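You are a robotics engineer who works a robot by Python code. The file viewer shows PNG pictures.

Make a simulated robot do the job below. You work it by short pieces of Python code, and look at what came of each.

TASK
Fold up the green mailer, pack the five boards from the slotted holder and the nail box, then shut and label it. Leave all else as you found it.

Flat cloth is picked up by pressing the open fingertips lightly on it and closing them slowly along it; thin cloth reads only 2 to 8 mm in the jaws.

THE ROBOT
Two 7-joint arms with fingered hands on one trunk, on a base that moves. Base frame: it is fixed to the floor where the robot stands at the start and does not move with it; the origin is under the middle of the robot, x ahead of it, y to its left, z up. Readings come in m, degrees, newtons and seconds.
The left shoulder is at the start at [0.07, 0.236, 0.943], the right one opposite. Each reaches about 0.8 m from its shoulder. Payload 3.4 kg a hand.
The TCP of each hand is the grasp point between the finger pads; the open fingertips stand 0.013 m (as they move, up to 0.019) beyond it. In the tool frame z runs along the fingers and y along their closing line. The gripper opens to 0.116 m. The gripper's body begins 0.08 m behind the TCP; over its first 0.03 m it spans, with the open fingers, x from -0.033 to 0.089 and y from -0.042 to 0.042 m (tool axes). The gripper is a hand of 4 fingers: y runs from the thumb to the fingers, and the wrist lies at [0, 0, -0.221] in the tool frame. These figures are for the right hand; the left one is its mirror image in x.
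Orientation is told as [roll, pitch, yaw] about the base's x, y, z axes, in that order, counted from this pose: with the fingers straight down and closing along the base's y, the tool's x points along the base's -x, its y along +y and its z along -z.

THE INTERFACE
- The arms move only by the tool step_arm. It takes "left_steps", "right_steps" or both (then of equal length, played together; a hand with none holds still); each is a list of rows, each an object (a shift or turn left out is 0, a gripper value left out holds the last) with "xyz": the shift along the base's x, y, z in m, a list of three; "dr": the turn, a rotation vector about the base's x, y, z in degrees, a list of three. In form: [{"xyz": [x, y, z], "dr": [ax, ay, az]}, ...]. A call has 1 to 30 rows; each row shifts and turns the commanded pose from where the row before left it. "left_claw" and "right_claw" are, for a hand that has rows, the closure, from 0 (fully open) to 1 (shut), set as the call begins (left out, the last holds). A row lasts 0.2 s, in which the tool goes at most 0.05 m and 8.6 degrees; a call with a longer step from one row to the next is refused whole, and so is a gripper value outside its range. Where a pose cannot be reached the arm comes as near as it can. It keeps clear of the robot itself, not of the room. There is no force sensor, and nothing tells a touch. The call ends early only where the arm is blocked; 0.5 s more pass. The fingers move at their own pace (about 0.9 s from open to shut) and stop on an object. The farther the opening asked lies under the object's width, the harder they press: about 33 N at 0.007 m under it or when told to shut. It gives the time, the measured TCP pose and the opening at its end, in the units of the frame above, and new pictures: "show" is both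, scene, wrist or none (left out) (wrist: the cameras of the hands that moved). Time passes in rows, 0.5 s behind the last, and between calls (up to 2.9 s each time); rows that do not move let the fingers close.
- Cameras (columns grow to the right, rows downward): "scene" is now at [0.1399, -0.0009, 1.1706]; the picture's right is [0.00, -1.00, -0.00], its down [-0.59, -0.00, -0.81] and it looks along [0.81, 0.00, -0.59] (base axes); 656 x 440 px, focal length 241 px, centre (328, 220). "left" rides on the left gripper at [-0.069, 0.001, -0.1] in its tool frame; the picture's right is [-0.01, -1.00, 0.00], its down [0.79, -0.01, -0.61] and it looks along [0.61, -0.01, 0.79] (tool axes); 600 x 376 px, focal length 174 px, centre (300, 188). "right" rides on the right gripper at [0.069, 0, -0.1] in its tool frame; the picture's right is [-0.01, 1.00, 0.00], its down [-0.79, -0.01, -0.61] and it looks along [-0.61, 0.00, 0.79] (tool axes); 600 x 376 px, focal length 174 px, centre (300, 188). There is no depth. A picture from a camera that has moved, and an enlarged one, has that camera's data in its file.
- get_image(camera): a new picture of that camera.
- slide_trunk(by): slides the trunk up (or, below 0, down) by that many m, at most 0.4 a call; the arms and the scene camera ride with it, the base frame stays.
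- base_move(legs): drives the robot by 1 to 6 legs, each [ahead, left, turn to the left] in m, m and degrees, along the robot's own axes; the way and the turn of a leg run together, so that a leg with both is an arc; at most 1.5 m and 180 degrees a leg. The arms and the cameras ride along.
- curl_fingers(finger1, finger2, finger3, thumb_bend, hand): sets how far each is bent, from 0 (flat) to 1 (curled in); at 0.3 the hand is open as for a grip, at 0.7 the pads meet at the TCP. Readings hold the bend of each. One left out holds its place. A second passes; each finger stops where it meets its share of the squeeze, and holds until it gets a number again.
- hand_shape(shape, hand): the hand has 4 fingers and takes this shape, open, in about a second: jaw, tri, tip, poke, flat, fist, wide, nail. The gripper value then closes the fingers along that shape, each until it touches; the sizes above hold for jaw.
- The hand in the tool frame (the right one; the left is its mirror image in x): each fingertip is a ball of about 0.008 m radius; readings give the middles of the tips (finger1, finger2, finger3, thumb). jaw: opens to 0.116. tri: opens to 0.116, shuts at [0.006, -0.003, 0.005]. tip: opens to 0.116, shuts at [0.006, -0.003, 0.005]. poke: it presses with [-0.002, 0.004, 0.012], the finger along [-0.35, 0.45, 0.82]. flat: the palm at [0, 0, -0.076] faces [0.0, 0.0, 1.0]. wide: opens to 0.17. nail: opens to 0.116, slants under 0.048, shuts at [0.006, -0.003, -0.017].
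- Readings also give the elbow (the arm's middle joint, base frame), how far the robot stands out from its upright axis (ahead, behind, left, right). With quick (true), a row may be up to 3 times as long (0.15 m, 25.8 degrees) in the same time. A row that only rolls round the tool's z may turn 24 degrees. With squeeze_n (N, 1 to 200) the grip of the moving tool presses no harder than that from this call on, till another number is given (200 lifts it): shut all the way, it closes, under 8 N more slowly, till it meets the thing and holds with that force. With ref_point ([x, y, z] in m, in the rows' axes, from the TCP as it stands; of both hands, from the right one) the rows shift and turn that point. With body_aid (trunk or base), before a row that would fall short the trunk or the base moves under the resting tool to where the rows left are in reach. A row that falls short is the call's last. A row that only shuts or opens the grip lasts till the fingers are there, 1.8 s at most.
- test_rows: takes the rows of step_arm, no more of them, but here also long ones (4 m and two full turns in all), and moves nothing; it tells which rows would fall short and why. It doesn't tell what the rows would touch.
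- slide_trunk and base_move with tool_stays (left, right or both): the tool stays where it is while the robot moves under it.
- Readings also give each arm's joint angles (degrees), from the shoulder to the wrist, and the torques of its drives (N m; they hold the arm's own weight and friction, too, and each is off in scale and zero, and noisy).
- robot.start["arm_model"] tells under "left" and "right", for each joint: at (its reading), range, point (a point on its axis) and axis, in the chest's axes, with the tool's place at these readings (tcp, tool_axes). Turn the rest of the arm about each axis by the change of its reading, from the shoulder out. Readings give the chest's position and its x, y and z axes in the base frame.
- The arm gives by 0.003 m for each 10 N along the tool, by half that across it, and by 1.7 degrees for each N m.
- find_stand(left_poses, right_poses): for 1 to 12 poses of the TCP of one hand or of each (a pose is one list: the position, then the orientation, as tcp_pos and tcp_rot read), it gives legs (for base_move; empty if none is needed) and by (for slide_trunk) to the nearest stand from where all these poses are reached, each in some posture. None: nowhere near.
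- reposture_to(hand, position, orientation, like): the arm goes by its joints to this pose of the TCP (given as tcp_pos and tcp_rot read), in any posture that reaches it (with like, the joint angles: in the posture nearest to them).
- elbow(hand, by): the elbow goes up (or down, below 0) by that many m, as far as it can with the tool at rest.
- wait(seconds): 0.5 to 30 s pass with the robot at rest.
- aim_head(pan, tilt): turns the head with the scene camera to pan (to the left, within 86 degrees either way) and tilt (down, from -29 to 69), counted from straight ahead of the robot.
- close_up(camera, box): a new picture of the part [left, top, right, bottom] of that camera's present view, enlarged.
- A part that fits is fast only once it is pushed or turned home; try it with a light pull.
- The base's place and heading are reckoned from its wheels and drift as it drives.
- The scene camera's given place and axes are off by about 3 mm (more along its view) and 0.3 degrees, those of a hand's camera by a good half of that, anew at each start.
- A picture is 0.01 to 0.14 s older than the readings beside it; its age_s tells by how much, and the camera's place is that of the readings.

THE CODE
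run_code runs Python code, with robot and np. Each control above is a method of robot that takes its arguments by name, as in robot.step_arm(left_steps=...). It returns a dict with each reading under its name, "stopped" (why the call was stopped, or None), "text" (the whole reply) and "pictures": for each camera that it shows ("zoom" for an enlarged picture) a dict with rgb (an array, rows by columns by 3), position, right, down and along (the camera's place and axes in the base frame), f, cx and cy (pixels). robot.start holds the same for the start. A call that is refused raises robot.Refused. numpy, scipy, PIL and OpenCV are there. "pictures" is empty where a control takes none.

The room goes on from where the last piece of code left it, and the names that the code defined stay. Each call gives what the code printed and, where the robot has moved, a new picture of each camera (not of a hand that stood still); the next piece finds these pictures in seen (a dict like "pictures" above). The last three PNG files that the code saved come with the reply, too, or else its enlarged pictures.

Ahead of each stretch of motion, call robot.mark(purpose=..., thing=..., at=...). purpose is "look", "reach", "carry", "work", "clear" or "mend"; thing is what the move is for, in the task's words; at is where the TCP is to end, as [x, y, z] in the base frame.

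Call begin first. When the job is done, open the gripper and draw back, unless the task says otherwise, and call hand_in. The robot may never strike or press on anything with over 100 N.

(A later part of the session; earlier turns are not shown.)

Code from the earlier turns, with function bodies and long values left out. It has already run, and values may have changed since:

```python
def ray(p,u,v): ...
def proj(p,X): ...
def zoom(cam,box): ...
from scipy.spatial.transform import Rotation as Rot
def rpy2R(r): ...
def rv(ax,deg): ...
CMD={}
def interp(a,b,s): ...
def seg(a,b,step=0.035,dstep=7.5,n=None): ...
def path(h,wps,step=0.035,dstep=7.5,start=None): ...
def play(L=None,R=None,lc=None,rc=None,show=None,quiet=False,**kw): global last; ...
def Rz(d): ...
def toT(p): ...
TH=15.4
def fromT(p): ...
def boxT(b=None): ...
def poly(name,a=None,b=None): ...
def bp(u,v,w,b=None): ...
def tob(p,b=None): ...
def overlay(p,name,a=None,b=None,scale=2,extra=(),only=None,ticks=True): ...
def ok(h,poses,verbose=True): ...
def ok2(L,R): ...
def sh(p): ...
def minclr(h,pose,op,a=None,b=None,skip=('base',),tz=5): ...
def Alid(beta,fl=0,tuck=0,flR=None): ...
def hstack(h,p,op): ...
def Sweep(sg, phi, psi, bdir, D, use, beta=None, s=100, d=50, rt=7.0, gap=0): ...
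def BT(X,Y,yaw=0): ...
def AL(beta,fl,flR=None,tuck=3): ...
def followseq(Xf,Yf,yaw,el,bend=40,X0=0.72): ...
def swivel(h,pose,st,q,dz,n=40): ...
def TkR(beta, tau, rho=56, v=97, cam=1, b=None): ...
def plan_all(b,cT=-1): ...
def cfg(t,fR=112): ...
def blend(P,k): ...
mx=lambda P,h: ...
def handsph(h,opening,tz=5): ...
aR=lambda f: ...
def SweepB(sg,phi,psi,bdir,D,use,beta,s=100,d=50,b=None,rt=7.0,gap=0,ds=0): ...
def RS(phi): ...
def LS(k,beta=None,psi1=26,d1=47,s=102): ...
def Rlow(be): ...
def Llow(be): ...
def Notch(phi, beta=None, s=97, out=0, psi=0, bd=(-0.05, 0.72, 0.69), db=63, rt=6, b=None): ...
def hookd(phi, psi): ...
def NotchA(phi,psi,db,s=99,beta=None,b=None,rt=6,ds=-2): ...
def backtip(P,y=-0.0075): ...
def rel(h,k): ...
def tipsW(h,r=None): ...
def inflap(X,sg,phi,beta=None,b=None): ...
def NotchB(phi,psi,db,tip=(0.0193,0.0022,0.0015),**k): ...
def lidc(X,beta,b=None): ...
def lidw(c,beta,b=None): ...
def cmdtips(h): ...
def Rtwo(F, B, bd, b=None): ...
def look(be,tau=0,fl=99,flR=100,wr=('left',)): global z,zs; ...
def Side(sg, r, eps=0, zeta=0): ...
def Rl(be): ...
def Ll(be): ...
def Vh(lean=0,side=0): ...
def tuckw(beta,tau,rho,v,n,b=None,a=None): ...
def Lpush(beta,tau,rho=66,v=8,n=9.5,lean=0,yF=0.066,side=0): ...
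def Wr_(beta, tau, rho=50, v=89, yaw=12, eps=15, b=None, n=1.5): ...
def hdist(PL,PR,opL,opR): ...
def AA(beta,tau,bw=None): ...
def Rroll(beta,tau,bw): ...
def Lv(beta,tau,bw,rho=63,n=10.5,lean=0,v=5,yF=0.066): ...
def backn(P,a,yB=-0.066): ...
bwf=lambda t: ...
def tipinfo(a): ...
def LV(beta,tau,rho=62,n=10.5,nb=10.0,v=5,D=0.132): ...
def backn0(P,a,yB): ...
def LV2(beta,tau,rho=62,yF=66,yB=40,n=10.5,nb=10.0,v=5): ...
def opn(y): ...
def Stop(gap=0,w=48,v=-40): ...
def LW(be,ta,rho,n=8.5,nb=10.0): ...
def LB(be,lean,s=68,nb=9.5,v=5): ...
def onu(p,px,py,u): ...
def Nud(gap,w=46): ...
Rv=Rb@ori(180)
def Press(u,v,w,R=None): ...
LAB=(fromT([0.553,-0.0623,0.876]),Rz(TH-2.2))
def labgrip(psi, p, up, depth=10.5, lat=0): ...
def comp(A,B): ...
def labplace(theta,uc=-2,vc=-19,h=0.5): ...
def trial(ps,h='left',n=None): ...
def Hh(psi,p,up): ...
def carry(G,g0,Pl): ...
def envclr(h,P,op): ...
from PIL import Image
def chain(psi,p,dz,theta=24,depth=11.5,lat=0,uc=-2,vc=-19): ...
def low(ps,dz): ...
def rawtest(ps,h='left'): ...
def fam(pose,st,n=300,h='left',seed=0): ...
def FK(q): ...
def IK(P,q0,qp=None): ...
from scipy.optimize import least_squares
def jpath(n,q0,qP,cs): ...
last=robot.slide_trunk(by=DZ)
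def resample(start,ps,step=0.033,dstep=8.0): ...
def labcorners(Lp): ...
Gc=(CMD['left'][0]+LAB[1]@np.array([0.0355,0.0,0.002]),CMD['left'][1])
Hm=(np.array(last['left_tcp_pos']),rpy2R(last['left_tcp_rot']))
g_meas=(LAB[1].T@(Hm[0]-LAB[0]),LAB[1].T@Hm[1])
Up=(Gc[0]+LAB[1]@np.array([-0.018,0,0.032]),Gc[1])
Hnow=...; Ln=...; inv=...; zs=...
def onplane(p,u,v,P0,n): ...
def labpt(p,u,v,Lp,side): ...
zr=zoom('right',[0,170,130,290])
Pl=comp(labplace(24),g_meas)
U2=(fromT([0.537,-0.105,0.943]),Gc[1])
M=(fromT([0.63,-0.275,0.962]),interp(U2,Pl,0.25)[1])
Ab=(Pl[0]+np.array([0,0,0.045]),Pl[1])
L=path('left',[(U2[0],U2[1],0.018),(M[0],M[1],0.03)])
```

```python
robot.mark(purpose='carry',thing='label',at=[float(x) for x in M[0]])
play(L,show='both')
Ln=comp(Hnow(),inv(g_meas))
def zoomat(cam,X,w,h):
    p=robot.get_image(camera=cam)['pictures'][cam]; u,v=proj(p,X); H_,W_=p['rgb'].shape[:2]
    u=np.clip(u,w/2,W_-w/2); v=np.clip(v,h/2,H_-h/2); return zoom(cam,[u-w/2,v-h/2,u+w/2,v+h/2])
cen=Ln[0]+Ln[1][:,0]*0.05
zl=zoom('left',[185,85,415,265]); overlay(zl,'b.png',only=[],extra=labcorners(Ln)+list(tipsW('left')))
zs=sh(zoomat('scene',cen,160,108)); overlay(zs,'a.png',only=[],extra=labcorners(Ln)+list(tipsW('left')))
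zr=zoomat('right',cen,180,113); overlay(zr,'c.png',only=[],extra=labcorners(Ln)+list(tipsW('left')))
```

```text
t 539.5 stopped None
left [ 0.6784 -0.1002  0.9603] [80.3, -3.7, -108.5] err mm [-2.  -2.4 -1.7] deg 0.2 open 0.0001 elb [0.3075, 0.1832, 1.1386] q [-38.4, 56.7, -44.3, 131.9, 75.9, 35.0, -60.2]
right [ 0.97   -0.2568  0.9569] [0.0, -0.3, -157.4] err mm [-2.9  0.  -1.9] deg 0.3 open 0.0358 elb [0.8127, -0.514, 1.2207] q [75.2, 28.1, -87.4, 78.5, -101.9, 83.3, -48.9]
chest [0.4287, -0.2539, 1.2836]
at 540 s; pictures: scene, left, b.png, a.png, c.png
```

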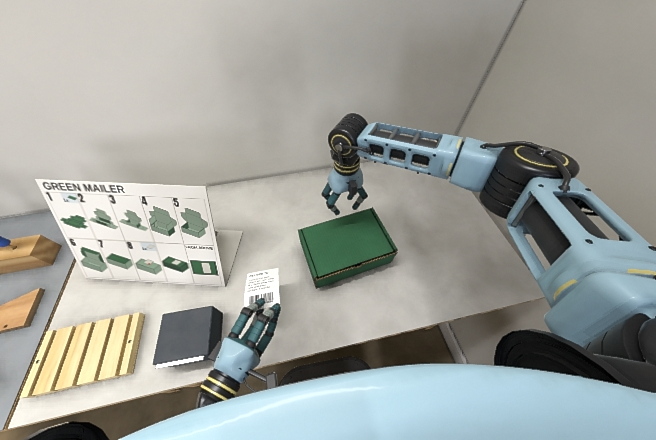

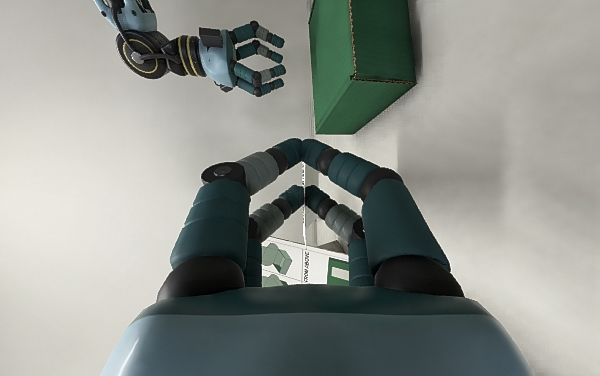

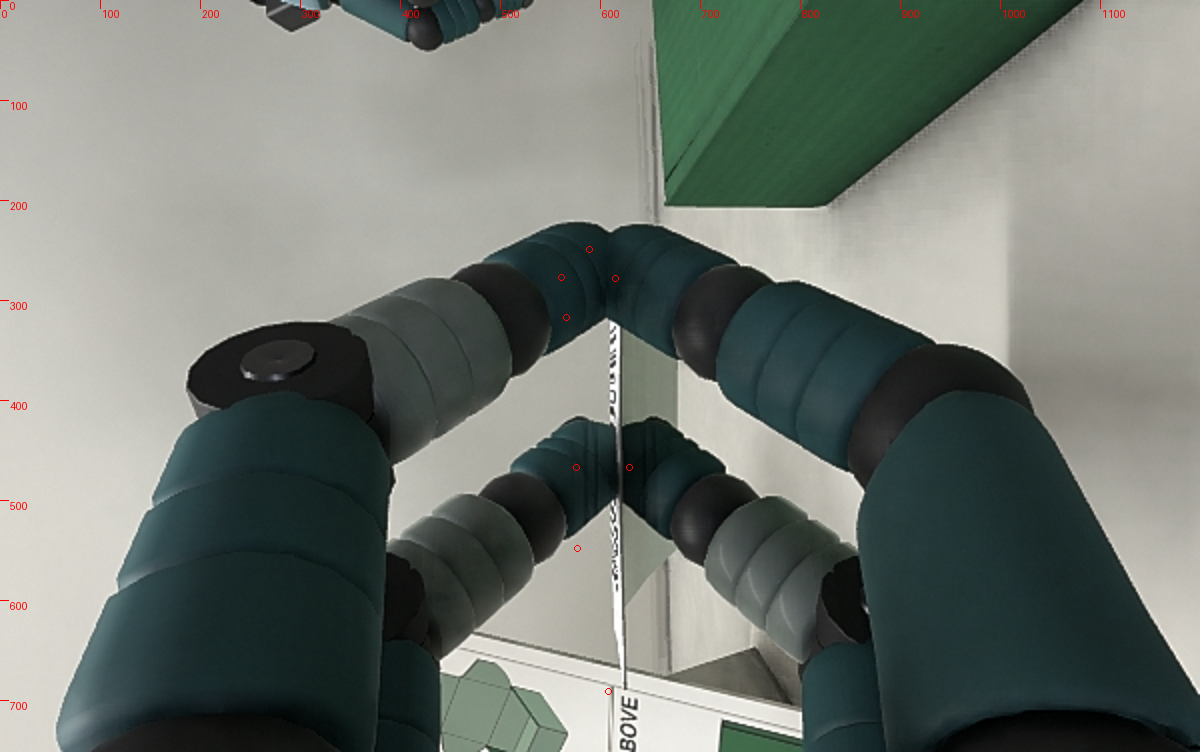

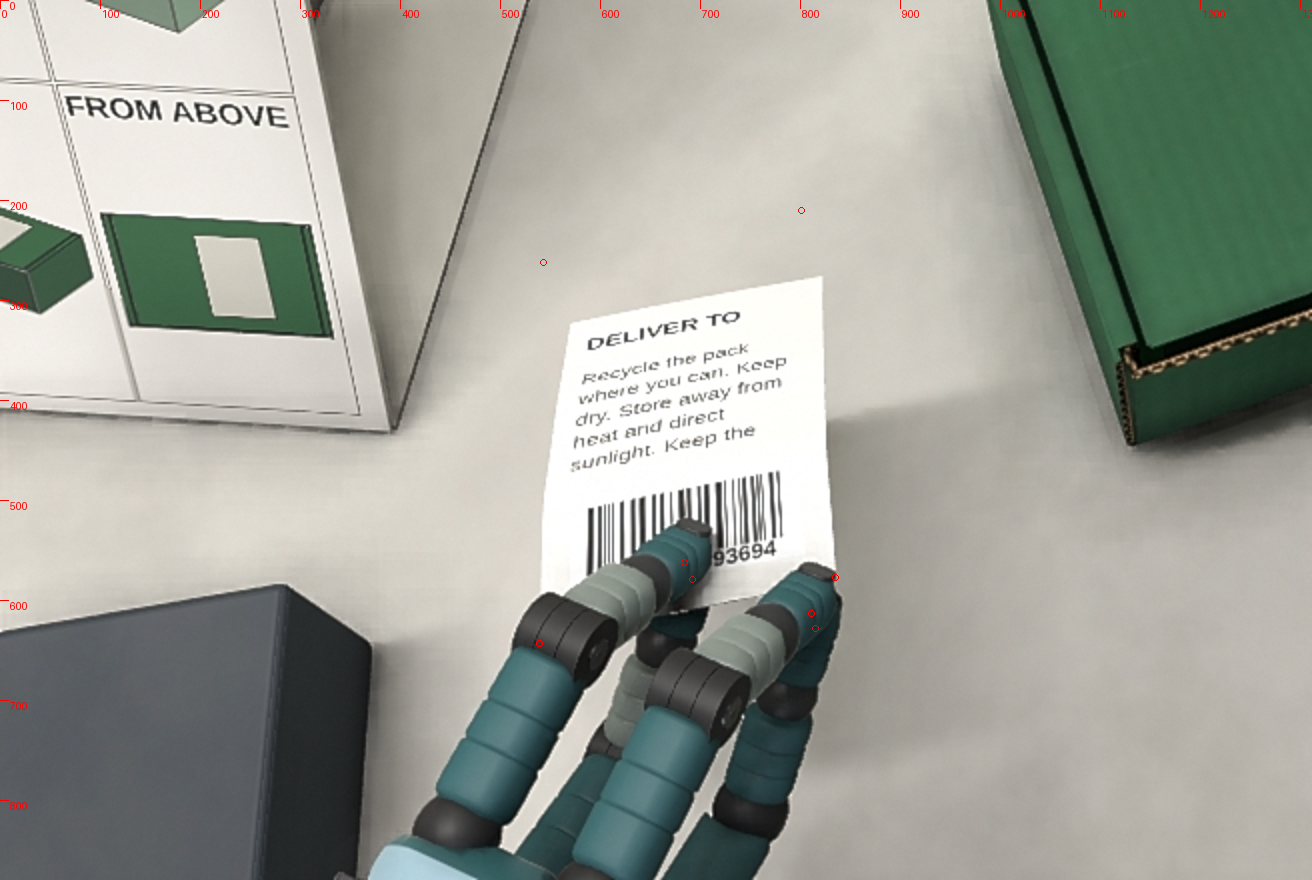

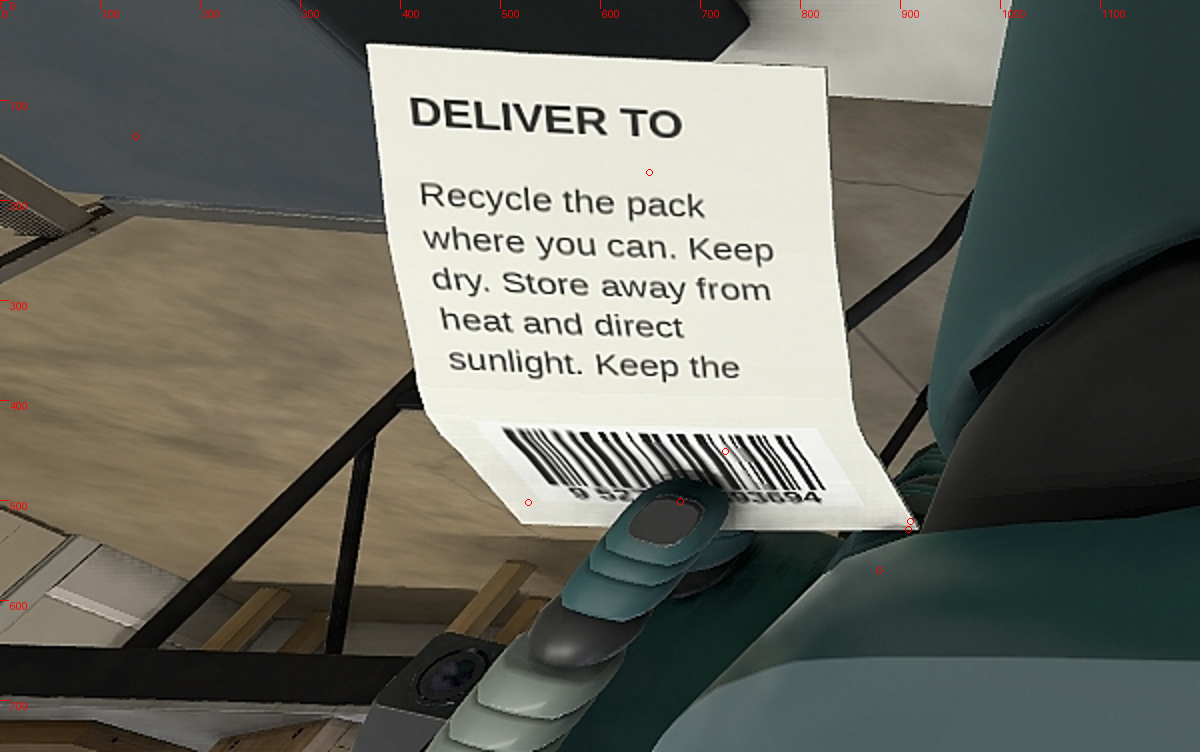

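```python
def lab3(Lp,a1,a2):
    pts=[np.zeros(3),np.array([0.038,0,0])]
    for a in (a1,a1+a2): pts.append(pts[-1]+0.038*np.array([np.cos(np.radians(a)),0,-np.sin(np.radians(a))]))
    return {(i,s):Lp[0]+Lp[1]@(pts[i]+[0,0.038*s,0]) for i in range(4) for s in (1,-1)}
obsL=[(zs,(3,1),570,323),(zs,(3,-1),822,276),(zs,(0,-1),836,577),(zs,(1,1),542,505),
 (zr,(3,1),366,43),(zr,(3,-1),827,67),(zr,(2,1),388,240),(zr,(1,1),425,412),(zr,(1,-1),856,420),(zr,(0,1),521,522),(zr,(0,-1),920,531)]
def fitlab(obs,L0,a0=(20,5),wp=0.3):
    def mod(x): return (L0[0]+L0[1]@x[:3]/1000,L0[1]@Rot.from_rotvec(np.radians(x[3:6])).as_matrix())
    def res(x):
        D=lab3(mod(x),x[6],x[7]); out=[]
        for p,k,u,v in obs:
            dist=np.linalg.norm(D[k]-p['position']); out+=list((proj(p,D[k])-np.array([u,v])/2)/p['f']*dist*1000)
        return np.r_[out,wp*x[:3],0.1*x[3:6]]
    r=least_squares(res,np.r_[np.zeros(6),a0]); print('dx',np.round(r.x,1),'res mm',np.round(r.fun[:-6],1)); return mod(r.x),r.x[6],r.x[7]
Lf,a1,a2=fitlab(obsL,Ln)
print('tab axis in T',np.round(Rz(-TH)@Lf[1],3)); D=lab3(Lf,a1,a2)
for k in D: print(k,np.round(tob(D[k]),1))
g2=comp(inv(Lf),Hnow()); print(np.round(g2[0]*1000,1),np.round(g_meas[0]*1000,1))
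# side-plane intersections for comparison
for p,k,u,v in obsL: print(k,labpt(p,u,v,Ln,k[1])[0])
```

```text
dx [-1.2 -1.4  2.   2.1  3.3 -0.1 16.   4.2] res mm [ 0.5  0.4  0.8  0.5  1.2  1.   1.   0.3 -0.2 -0.2 -0.6 -0.4 -0.4 -0.8
  0.1  0.1 -0.   0.7  0.   0.3 -0.8 -0.7]
tab axis in T [[ 0.987  0.006  0.159]
 [-0.002  1.    -0.025]
 [-0.159  0.025  0.987]]
(0, 1) [-133.7  288.8  159.2]
(0, -1) [-143.8  213.5  157.4]
(1, 1) [-96.5 284.  153.2]
(1, -1) [-106.6  208.7  151.3]
(2, 1) [-62.3 279.8 137.1]
(2, -1) [-72.4 204.5 135.2]
(3, 1) [-29.4 275.9 118.5]
(3, -1) [-39.5 200.6 116.6]
[ -1.6 -12.3  -1.8] [ -3.  -13.7  -0.1]
(3, 1) [108.6  38.  -27.4]
(3, -1) [108.2 -38.  -29.5]
(0, -1) [  1. -38.  -2.]
(1, 1) [38.4 38.  -0.8]
(3, 1) [106.9  38.  -26.9]
(3, -1) [106.  -38.  -29.9]
(2, 1) [ 71.2  38.  -11.8]
(1, 1) [35.5 38.   0.5]
(1, -1) [ 35.1 -38.   -2.7]
(0, 1) [-2.5 38.   2.7]
(0, -1) [ -4.7 -38.   -0.4]
at 540 s; pictures: none, as the robot has not moved
```

```python
zq=zoom('scene',[182,243,232,281]); Image.fromarray(zq['rgb']).resize((1312,880),Image.BICUBIC).save('b.png'); overlay(zq,'b.png',only=[])
zb=sh(zoom('scene',[280,195,415,295])); a_=Alid(-0.8,99,90,100); overlay(zb,'a.png',a=a_,only=['lid','fw'],extra=[bp(-2+du,-19+dv,85) for du in (-57,57) for dv in (-38,38)])
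zr2=zoom('right',[140,85,430,267]); overlay(zr2,'c.png',a=a_,only=['lid','fw'],extra=[bp(-2+du,-19+dv,85) for du in (-57,57) for dv in (-38,38)])
print(np.round([tob(x) for x in poly('lid',a_)],1)); print(np.round([tob(x) for x in poly('fw',a_)],1))
```

```text
[[  75.  -110.    81.8]
 [ -78.  -110.    79.7]
 [ -78.   110.    79.7]
 [  75.   110.    81.8]]
[[ -80.  -119.5    0. ]
 [ -80.   119.5    0. ]
 [ -84.8  119.5   81.4]
 [ -84.8   12.    81.4]
 [ -84.2    7.    70.9]
 [ -84.2   -7.    70.9]
 [ -84.8  -12.    81.4]
 [ -84.8 -119.5   81.4]]
at 540 s; pictures: b.png, a.png, c.png
```

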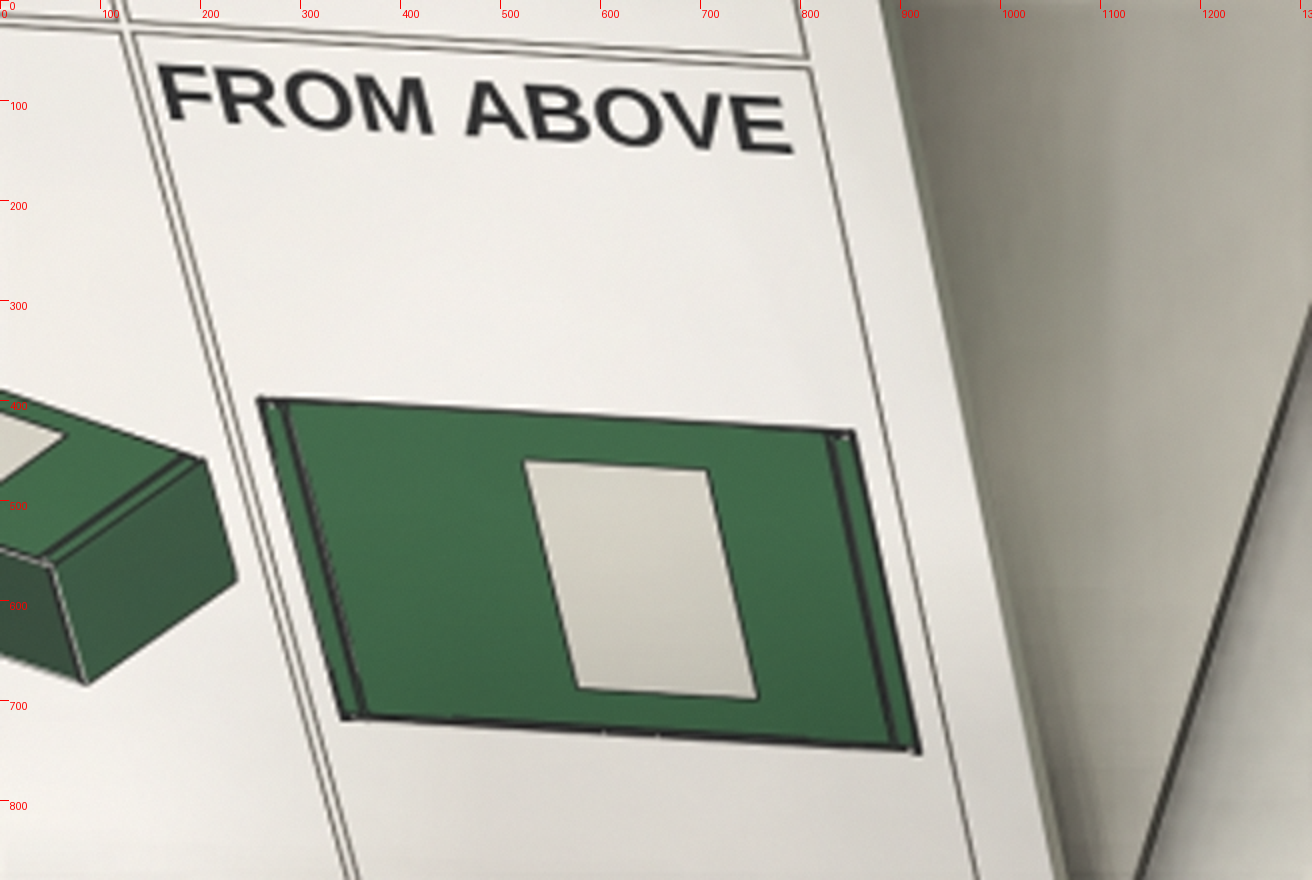

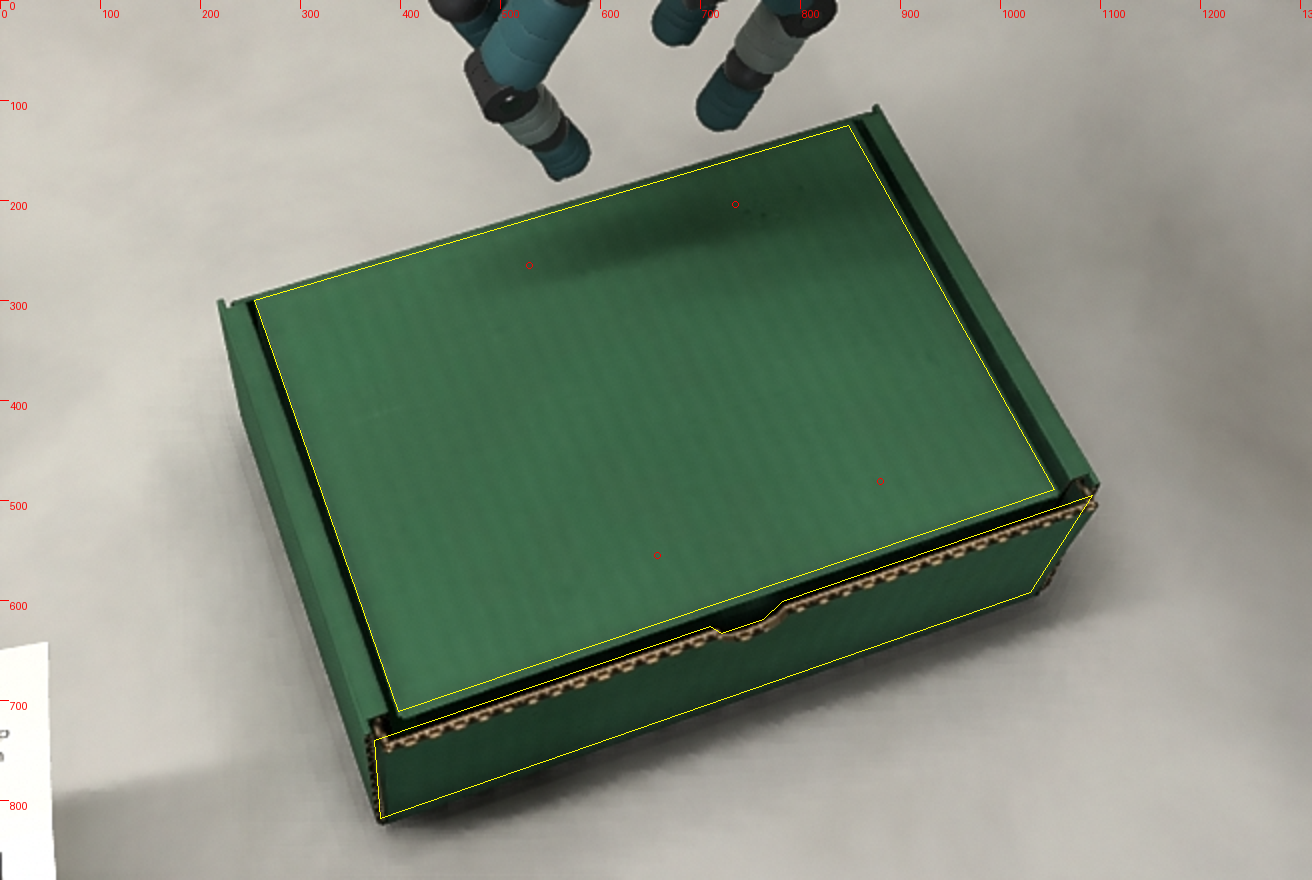

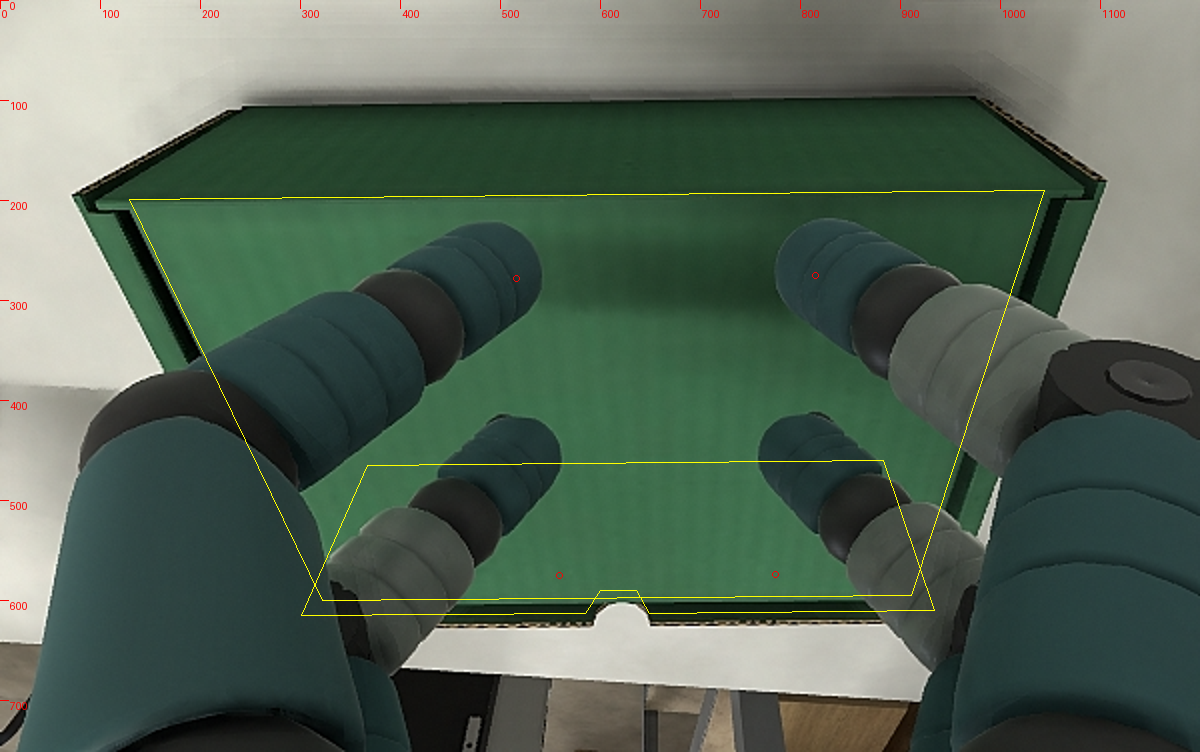

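```python
import cv2
Hq=cv2.getPerspectiveTransform(np.float32([[258,397],[853,431],[921,755],[342,720]]),np.float32([[80,123],[80,-123],[-83,-123],[-83,123]]))
lq=cv2.perspectiveTransform(np.float32([[[524,460],[708,470],[759,701],[578,688]]]),Hq)[0]; print(np.round(lq,1),lq.mean(0))
from scipy.optimize import brentq,fsolve
K=4.3
def shape(theta,F):
    def eq(a):
        p2=np.radians(theta+a[0]); p3=np.radians(theta+a[0]+a[1]); c2,c3=38*np.cos(p2),38*np.cos(p3)
        return [K*a[0]-(0.5*c2+c2+0.5*c3-F*(c2+c3)),K*a[1]-(0.5*c3-F*c3)]
    a=fsolve(eq,[10,3]); P=np.radians([theta,theta+a[0],theta+a[0]+a[1]])
    return a,38*np.cos(P).sum(),38*np.sin(P).sum()
print(shape(9.2,0))
WL=84.0
def layP(theta,F,dh=0,uf=55,vc=-19):
    a,dx,dz=shape(theta,F); Lp=(bp(uf-dx,vc,WL+dz+dh),boxT()[0]@rv([0,1,0],theta)); return Lp,a,comp(Lp,g2)
for th in (10,15,20,25,30,35,40):
    Fflat=brentq(lambda F:th+shape(th,F)[0].sum(),0,5)
    s=''
    for F in (0,Fflat*0.5,Fflat*0.75,Fflat):
        Lp,a,P=layP(th,F); s+=' | far %.0f h %.0f clr %s/%s'%(th+a.sum(),tob(Lp[0])[2]-WL,minclr('left',P,0.0,a=a_)[0],minclr('left',P,0.008,a=a_))
    print(th,s)
```

```text
[[ 56.2  17.4]
 [ 56.5 -58.9]
 [-59.9 -58.7]
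 [-58.8  17.6]] [ -1.5114 -20.6469]
(array([15.8735,  3.8668]), np.float64(105.18497314412055), np.float64(40.56726528460259))
10  | far 30 h 42 clr -2.6/(-4.6, 'lid:f3prox') | far 16 h 28 clr -9.6/(-10.1, 'tuck:f3mid') | far 8 h 20 clr -11.0/(-10.4, 'fw:f3prox') | far 0 h 11 clr -10.5/(-9.2, 'fw:f3mid')
15  | far 34 h 50 clr 8.1/(6.1, 'lid:f3prox') | far 18 h 35 clr -3.4/(-5.1, 'lid:f3mid') | far 9 h 25 clr -9.8/(-9.8, 'lid:f3mid') | far -0 h 15 clr -9.2/(-10.1, 'fw:f3mid')
20  | far 38 h 58 clr 18.8/(16.8, 'lid:f3prox') | far 21 h 42 clr 4.5/(3.2, 'fw:f3prox') | far 11 h 31 clr -3.3/(-5.0, 'lid:f3mid') | far -0 h 19 clr -9.8/(-9.8, 'tuck:f3mid')
25  | far 42 h 65 clr 29.2/(27.4, 'lid:f3prox') | far 24 h 48 clr 13.5/(12.4, 'lid:f3prox') | far 12 h 36 clr 3.6/(2.0, 'fw:f3prox') | far 0 h 24 clr -7.6/(-8.4, 'lid:f3mid')
30  | far 46 h 72 clr 39.4/(37.8, 'lid:f3prox') | far 26 h 55 clr 22.8/(21.6, 'lid:f3prox') | far 13 h 42 clr 11.8/(10.3, 'fw:f3prox') | far 0 h 28 clr -1.5/(-3.0, 'lid:f3mid')
35  | far 50 h 79 clr 49.3/(47.9, 'lid:f3prox') | far 29 h 61 clr 32.4/(31.2, 'lid:f3prox') | far 15 h 47 clr 19.9/(18.5, 'lid:f3mid') | far -0 h 31 clr 4.7/(3.0, 'lid:f3mid')
40  | far 54 h 84 clr 58.9/(57.6, 'lid:f3prox') | far 32 h 68 clr 42.2/(41.0, 'lid:f3prox') | far 16 h 53 clr 28.0/(26.5, 'lid:f3tip') | far -0 h 35 clr 10.9/(9.1, 'lid:f3tip')
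at 540 s; pictures: none, as the robot has not moved
```

```python
UF,VC=55.5,-20.5
def lay(s,dh=0):
    th=20+18*s; Fflat=brentq(lambda F:38+shape(38,F)[0].sum(),0,5); return layP(th,Fflat*s,dh,UF,VC)
Hov=lay(0,12)[2]
M2_=(Hov[0]+boxT()[0]@np.array([-0.015,0.11,0.012]),interp(CMD['left'],Hov,0.6)[1])
La=path('left',[(M2_[0],M2_[1],0.035),(Hov[0],Hov[1],0.028)])
Lb=[lay(0,6)[2]]+[lay(s)[2] for s in np.linspace(0,1,7)]
print(len(La),trial(La),'|',trial(La+Lb))
for p in La+Lb:
    Lp=comp(p,inv(g2)); D=lab3(Lp,15,4); print(np.round(tob(p[0])),'far',np.round(tob(D[(3,-1)])),minclr('left',p,0.0,a=a_),'R hover',hdist(p,CMD['right'],0,0.036))
Rl5=boxT()[0]@rv([0,1,0],-6)@boxT()[0].T@Rv
print('lean z',boxT()[0].T@Rl5[:,2], 'x',boxT()[0].T@Rl5[:,0])
for R_ in (Rv,Rl5):
    P=Press(38,VC,91,R_); print(hdist(Lb[-1],P,0.0,0.036),hdist(Lb[-1],P,0.01,0.036),np.round([tob(P[0]+P[1]@np.array(t)) for t in last['right_fingertips']],1).tolist())
```

```text
10 every row is in reach | every row is in reach
[-126.  213.  159.] far [-23. 176. 119.] (105.3, 'owL:thtip') R hover 230
[-112.  186.  160.] far [-10. 150. 118.] (84.2, 'owL:thtip') R hover 202
[-99. 159. 162.] far [  3. 124. 117.] (69.3, 'roL:thtip') R hover 174
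[-86. 132. 162.] far [ 16.  98. 116.] (57.3, 'roL:f3mid') R hover 148
[-72. 104. 164.] far [ 30.  72. 115.] (44.3, 'roL:f3mid') R hover 121
[-59.  77. 165.] far [ 42.  46. 114.] (37.2, 'roL:f3prox') R hover 94
[-55.  50. 162.] far [ 46.  20. 110.] (38.6, 'lid:f3prox') R hover 80
[-51.  22. 159.] far [ 49.  -6. 105.] (35.9, 'lid:f3prox') R hover 69
[-47.  -5. 156.] far [ 52. -32. 100.] (33.3, 'lid:f3prox') R hover 64
[-44. -33. 153.] far [ 55. -58.  95.] (30.8, 'lid:f3prox') R hover 65
[-44. -33. 147.] far [ 55. -58.  89.] (24.8, 'lid:f3prox') R hover 65
[-44. -33. 141.] far [ 55. -58.  83.] (18.8, 'lid:f3prox') R hover 65
[-46. -33. 139.] far [ 50. -58.  76.] (18.8, 'lid:f3prox') R hover 67
[-48. -33. 136.] far [ 44. -58.  69.] (18.2, 'lid:f3prox') R hover 69
[-49. -33. 132.] far [ 39. -58.  60.] (17.1, 'lid:f3prox') R hover 72
[-51. -33. 128.] far [ 34. -58.  51.] (15.4, 'lid:f3mid') R hover 74
[-52. -33. 123.] far [ 29. -58.  42.] (12.2, 'lid:f3mid') R hover 74
[-51. -33. 117.] far [ 24. -58.  32.] (8.4, 'lid:f3mid') R hover 73
lean z [ 0.1045  0.     -0.9945] x [ 0.9945 -0.      0.1045]
55 52 [[75.6, -45.8, 91.2], [38.4, -47.0, 91.5], [38.0, 5.9, 91.1], [76.0, 5.4, 91.5]]
44 42 [[75.4, -45.8, 95.1], [38.3, -47.0, 91.5], [38.0, 5.9, 91.1], [75.7, 5.4, 95.5]]
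at 540 s; pictures: scene
```

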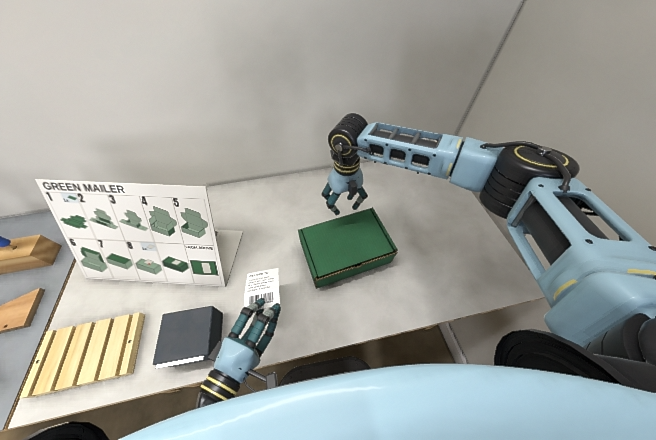

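```python
offL=np.array([0.002,0.0024,0.0017])
adj=lambda ps,o:[(p[0]+o,p[1]) for p in ps]
L=adj(La,offL)
if ok('left',L) and mx(L,'left')<8.6:
    robot.mark(purpose='carry',thing='label',at=[float(x) for x in L[-1][0]])
    play(L,show='both')
    Ln=comp(Hnow(),inv(g2)); D=lab3(Ln,14.5,3.5); tgt=[bp(UF-du,VC+dv,84) for du in (0,114) for dv in (-38,38)]
    zs=sh(zoom('scene',[280,195,415,295])); overlay(zs,'a.png',a=a_,only=['lid'],extra=list(D.values()))
    zr=zoom('right',[170,100,430,263]); overlay(zr,'c.png',a=a_,only=['lid'],extra=list(D.values()))
    zl=zoom('left',[185,85,445,265]); overlay(zl,'b.png',a=a_,only=['lid'],extra=list(D.values()))
    for k in D: print(k,np.round(tob(D[k]),1),np.round(proj(zs,D[k])*2),np.round(proj(zr,D[k])*2))
```

```text
t 542.8 stopped None
left [ 0.8747 -0.3135  0.9566] [71.9, -10.5, -99.9] err mm [-1.7 -2.8 -1.6] deg 0.4 open 0.0001 elb [0.4554, -0.0515, 1.0128] q [-3.5, -3.9, -57.9, 96.2, 124.6, 39.5, -115.9]
right [ 0.9714 -0.2573  0.9568] [0.0, -0.2, -157.4] err mm [-1.5 -0.5 -2. ] deg 0.2 open 0.0358 elb [0.8115, -0.5148, 1.2233] q [75.3, 28.2, -87.3, 78.8, -101.8, 83.4, -48.7]
chest [0.4305, -0.2546, 1.2838]
(0, 1) [-41.2  17.  154.2] [653. 393.] [451. 756.]
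(0, -1) [-41.5 -59.  153.8] [893. 318.] [777. 754.]
(1, 1) [ -5.4  16.9 141.3] [605. 317.] [440. 614.]
(1, -1) [ -5.7 -59.1 140.9] [836. 248.] [787. 612.]
(2, 1) [ 25.9  16.9 119.8] [566. 275.] [437. 441.]
(2, -1) [ 25.6 -59.1 119.5] [785. 210.] [788. 439.]
(3, 1) [55.9 16.9 96.5] [531. 242.] [436. 265.]
(3, -1) [ 55.6 -59.1  96.1] [741. 181.] [787. 263.]
at 543 s; pictures: scene, left, a.png, c.png, b.png
```

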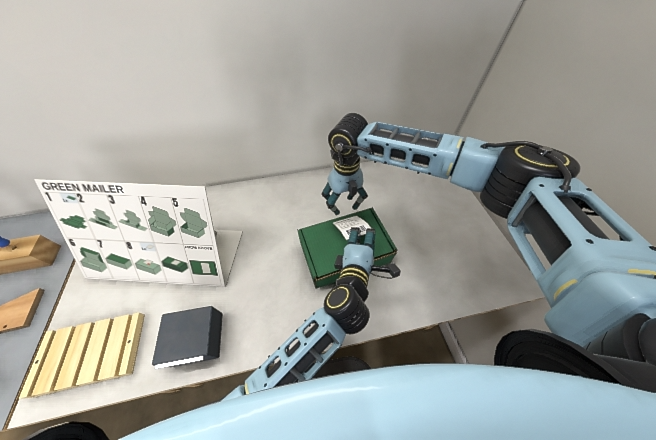

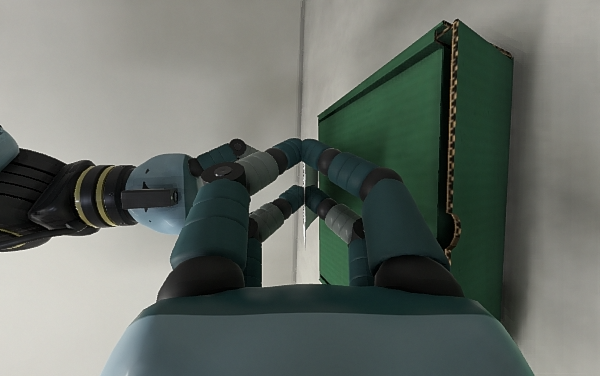

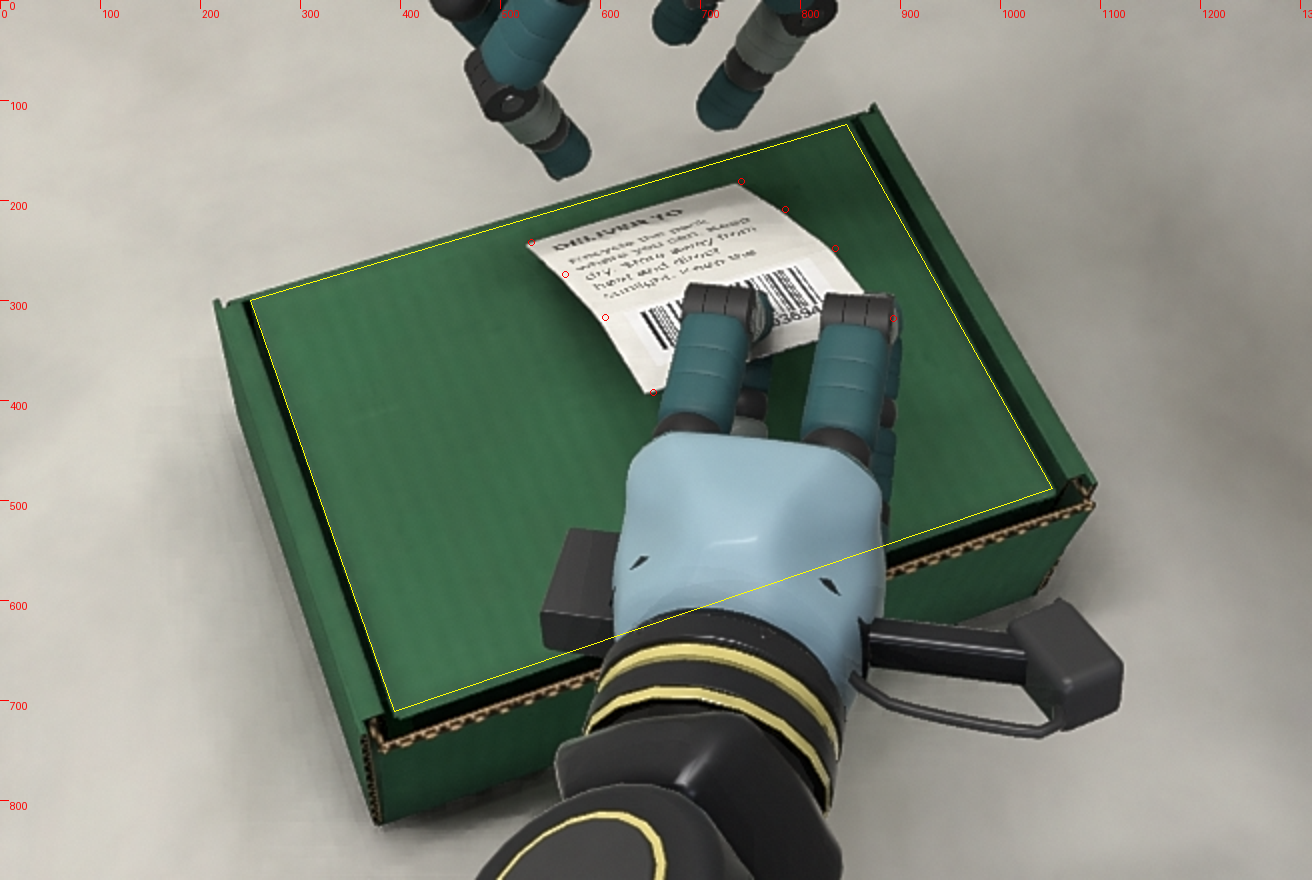

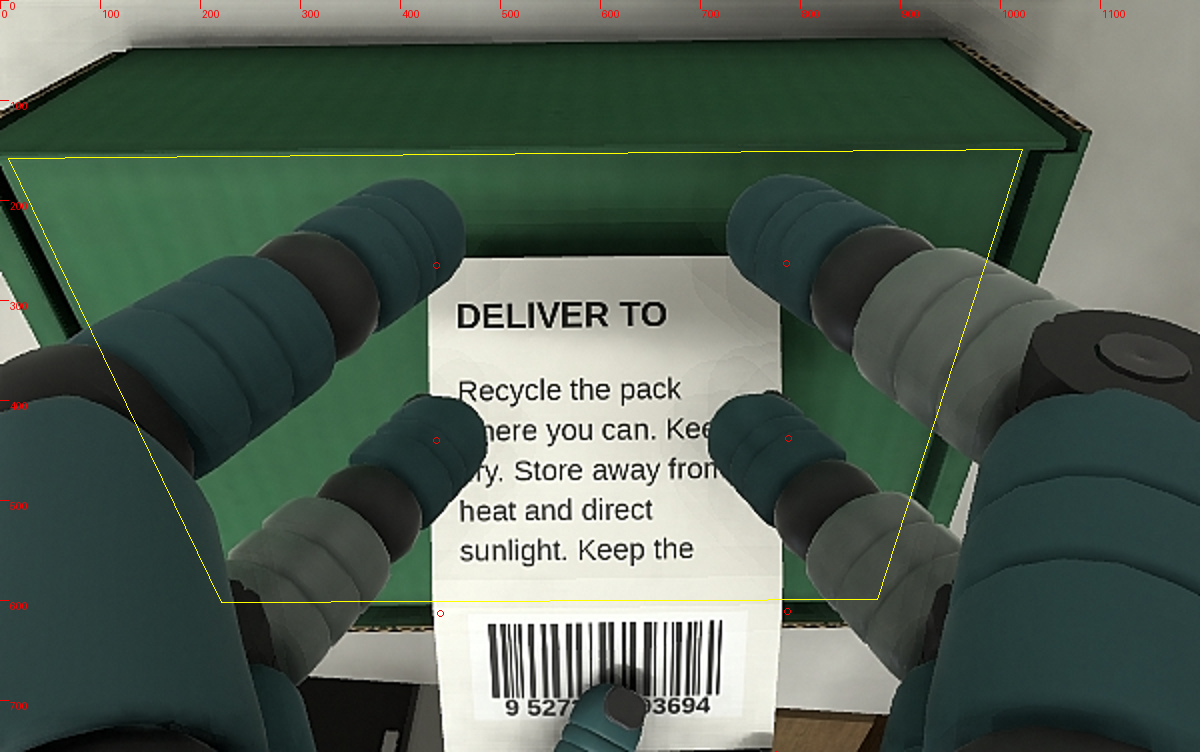

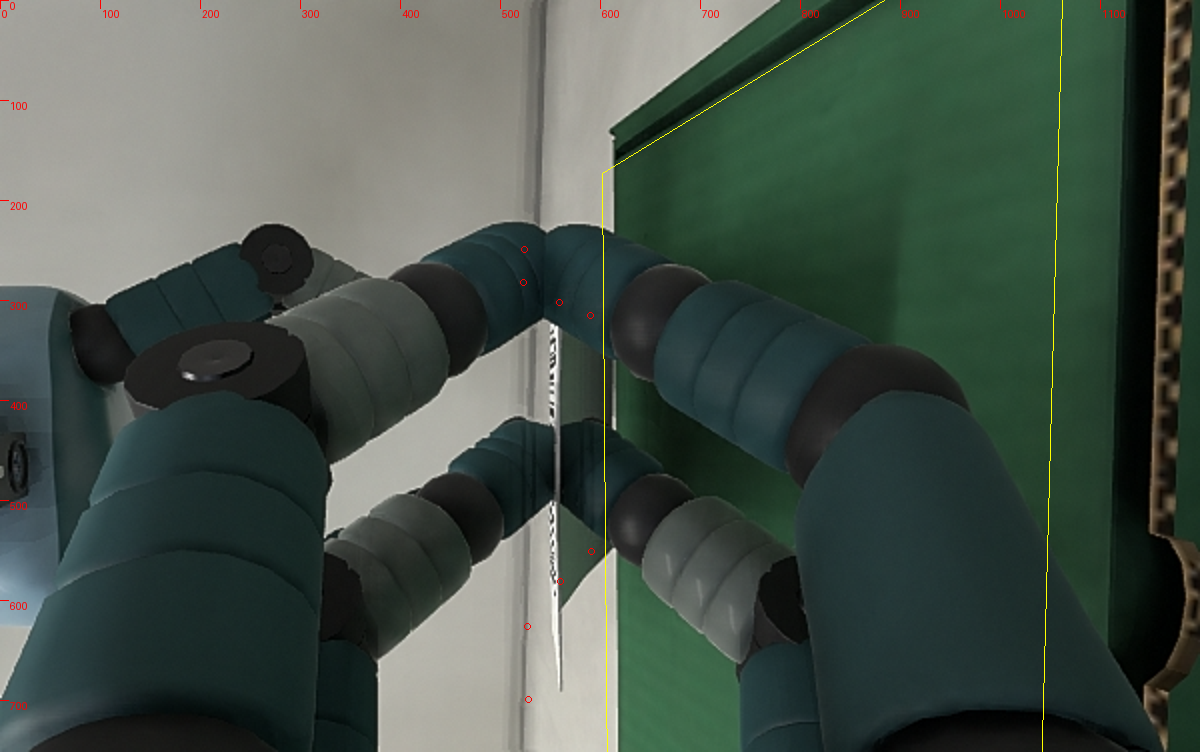

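```python
offL2=CMD['left'][0]-Hnow()[0]+boxT()[0]@np.array([0,-0.001,0]); offR=CMD['right'][0]-Hnow('right')[0]
L=adj(Lb,offL2)
Rr=seg(CMD['right'],adj([Press(37,VC,103,Rl5)],offR)[0],n=len(L))
print(offL2,offR,[hdist(a,b,0,0.036) for a,b in zip(L,Rr)],mx(L,'left'))
if ok2(L,Rr):
    robot.mark(purpose='carry',thing='label',at=[float(x) for x in L[-1][0]])
    play(L,Rr,show='both')
    Lp,a,_=lay(1); Ln=comp(Hnow(),inv(g2)); D=lab3(Ln,a[0],a[1])
    zs=sh(zoom('scene',[300,195,400,262])); overlay(zs,'a.png',a=a_,only=['lid'],extra=list(D.values()))
    zr=zoom('right',[150,90,450,278]); overlay(zr,'c.png',a=a_,only=['lid'],extra=list(D.values()))
    zl=zoom('left',[170,85,445,285]); overlay(zl,'b.png',a=a_,only=['lid'],extra=list(D.values()))
    for k in D: print(k,np.round(tob(D[k]),1))
    print(np.round([tob(t) for t in tipsW('right')],1),np.round([tob(t) for t in tipsW('left')],1))
```

```text
[0.002  0.0019 0.0016] [0.0015 0.0005 0.002 ] [62, 60, 61, 61, 61, 59, 55, 51] 3.0000000000000115
t 545.7 stopped None
left [ 0.8665 -0.3158  0.9204] [55.9, -20.0, -95.6] err mm [-2.8 -1.6 -2.3] deg 0.2 open 0.0001 elb [0.4607, -0.049, 1.0148] q [-1.5, -4.7, -55.6, 97.1, 148.6, 47.3, -124.0]
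right [ 0.9597 -0.2638  0.913 ] [-0.1, 5.8, -157.4] err mm [-2.8 -0.8 -2.8] deg 0.2 open 0.0358 elb [0.805, -0.5351, 1.2052] q [70.8, 32.4, -90.1, 86.1, -110.0, 74.6, -43.4]
chest [0.4306, -0.2547, 1.2838]
(0, 1) [-49.4  18.  116.9]
(0, -1) [-49.7 -58.  117.1]
(1, 1) [-19.4  17.9  93.6]
(1, -1) [-19.7 -58.1  93.7]
(2, 1) [17.1 17.7 83.3]
(2, -1) [ 16.9 -58.3  83.4]
(3, 1) [55.1 17.6 83.3]
(3, -1) [ 54.9 -58.4  83.5]
[[ 73.1 -45.6 106.3]
 [ 36.  -46.8 102.8]
 [ 35.7   6.1 102.5]
 [ 73.5   5.6 106.7]] [[-54.4 -50.4 125.5]
 [-38.3 -18.6 110.8]
 [-44.4 -18.6 102.8]
 [-59.8 -50.2 119.2]]
at 546 s; pictures: scene, right, left, a.png, c.png, b.png
```

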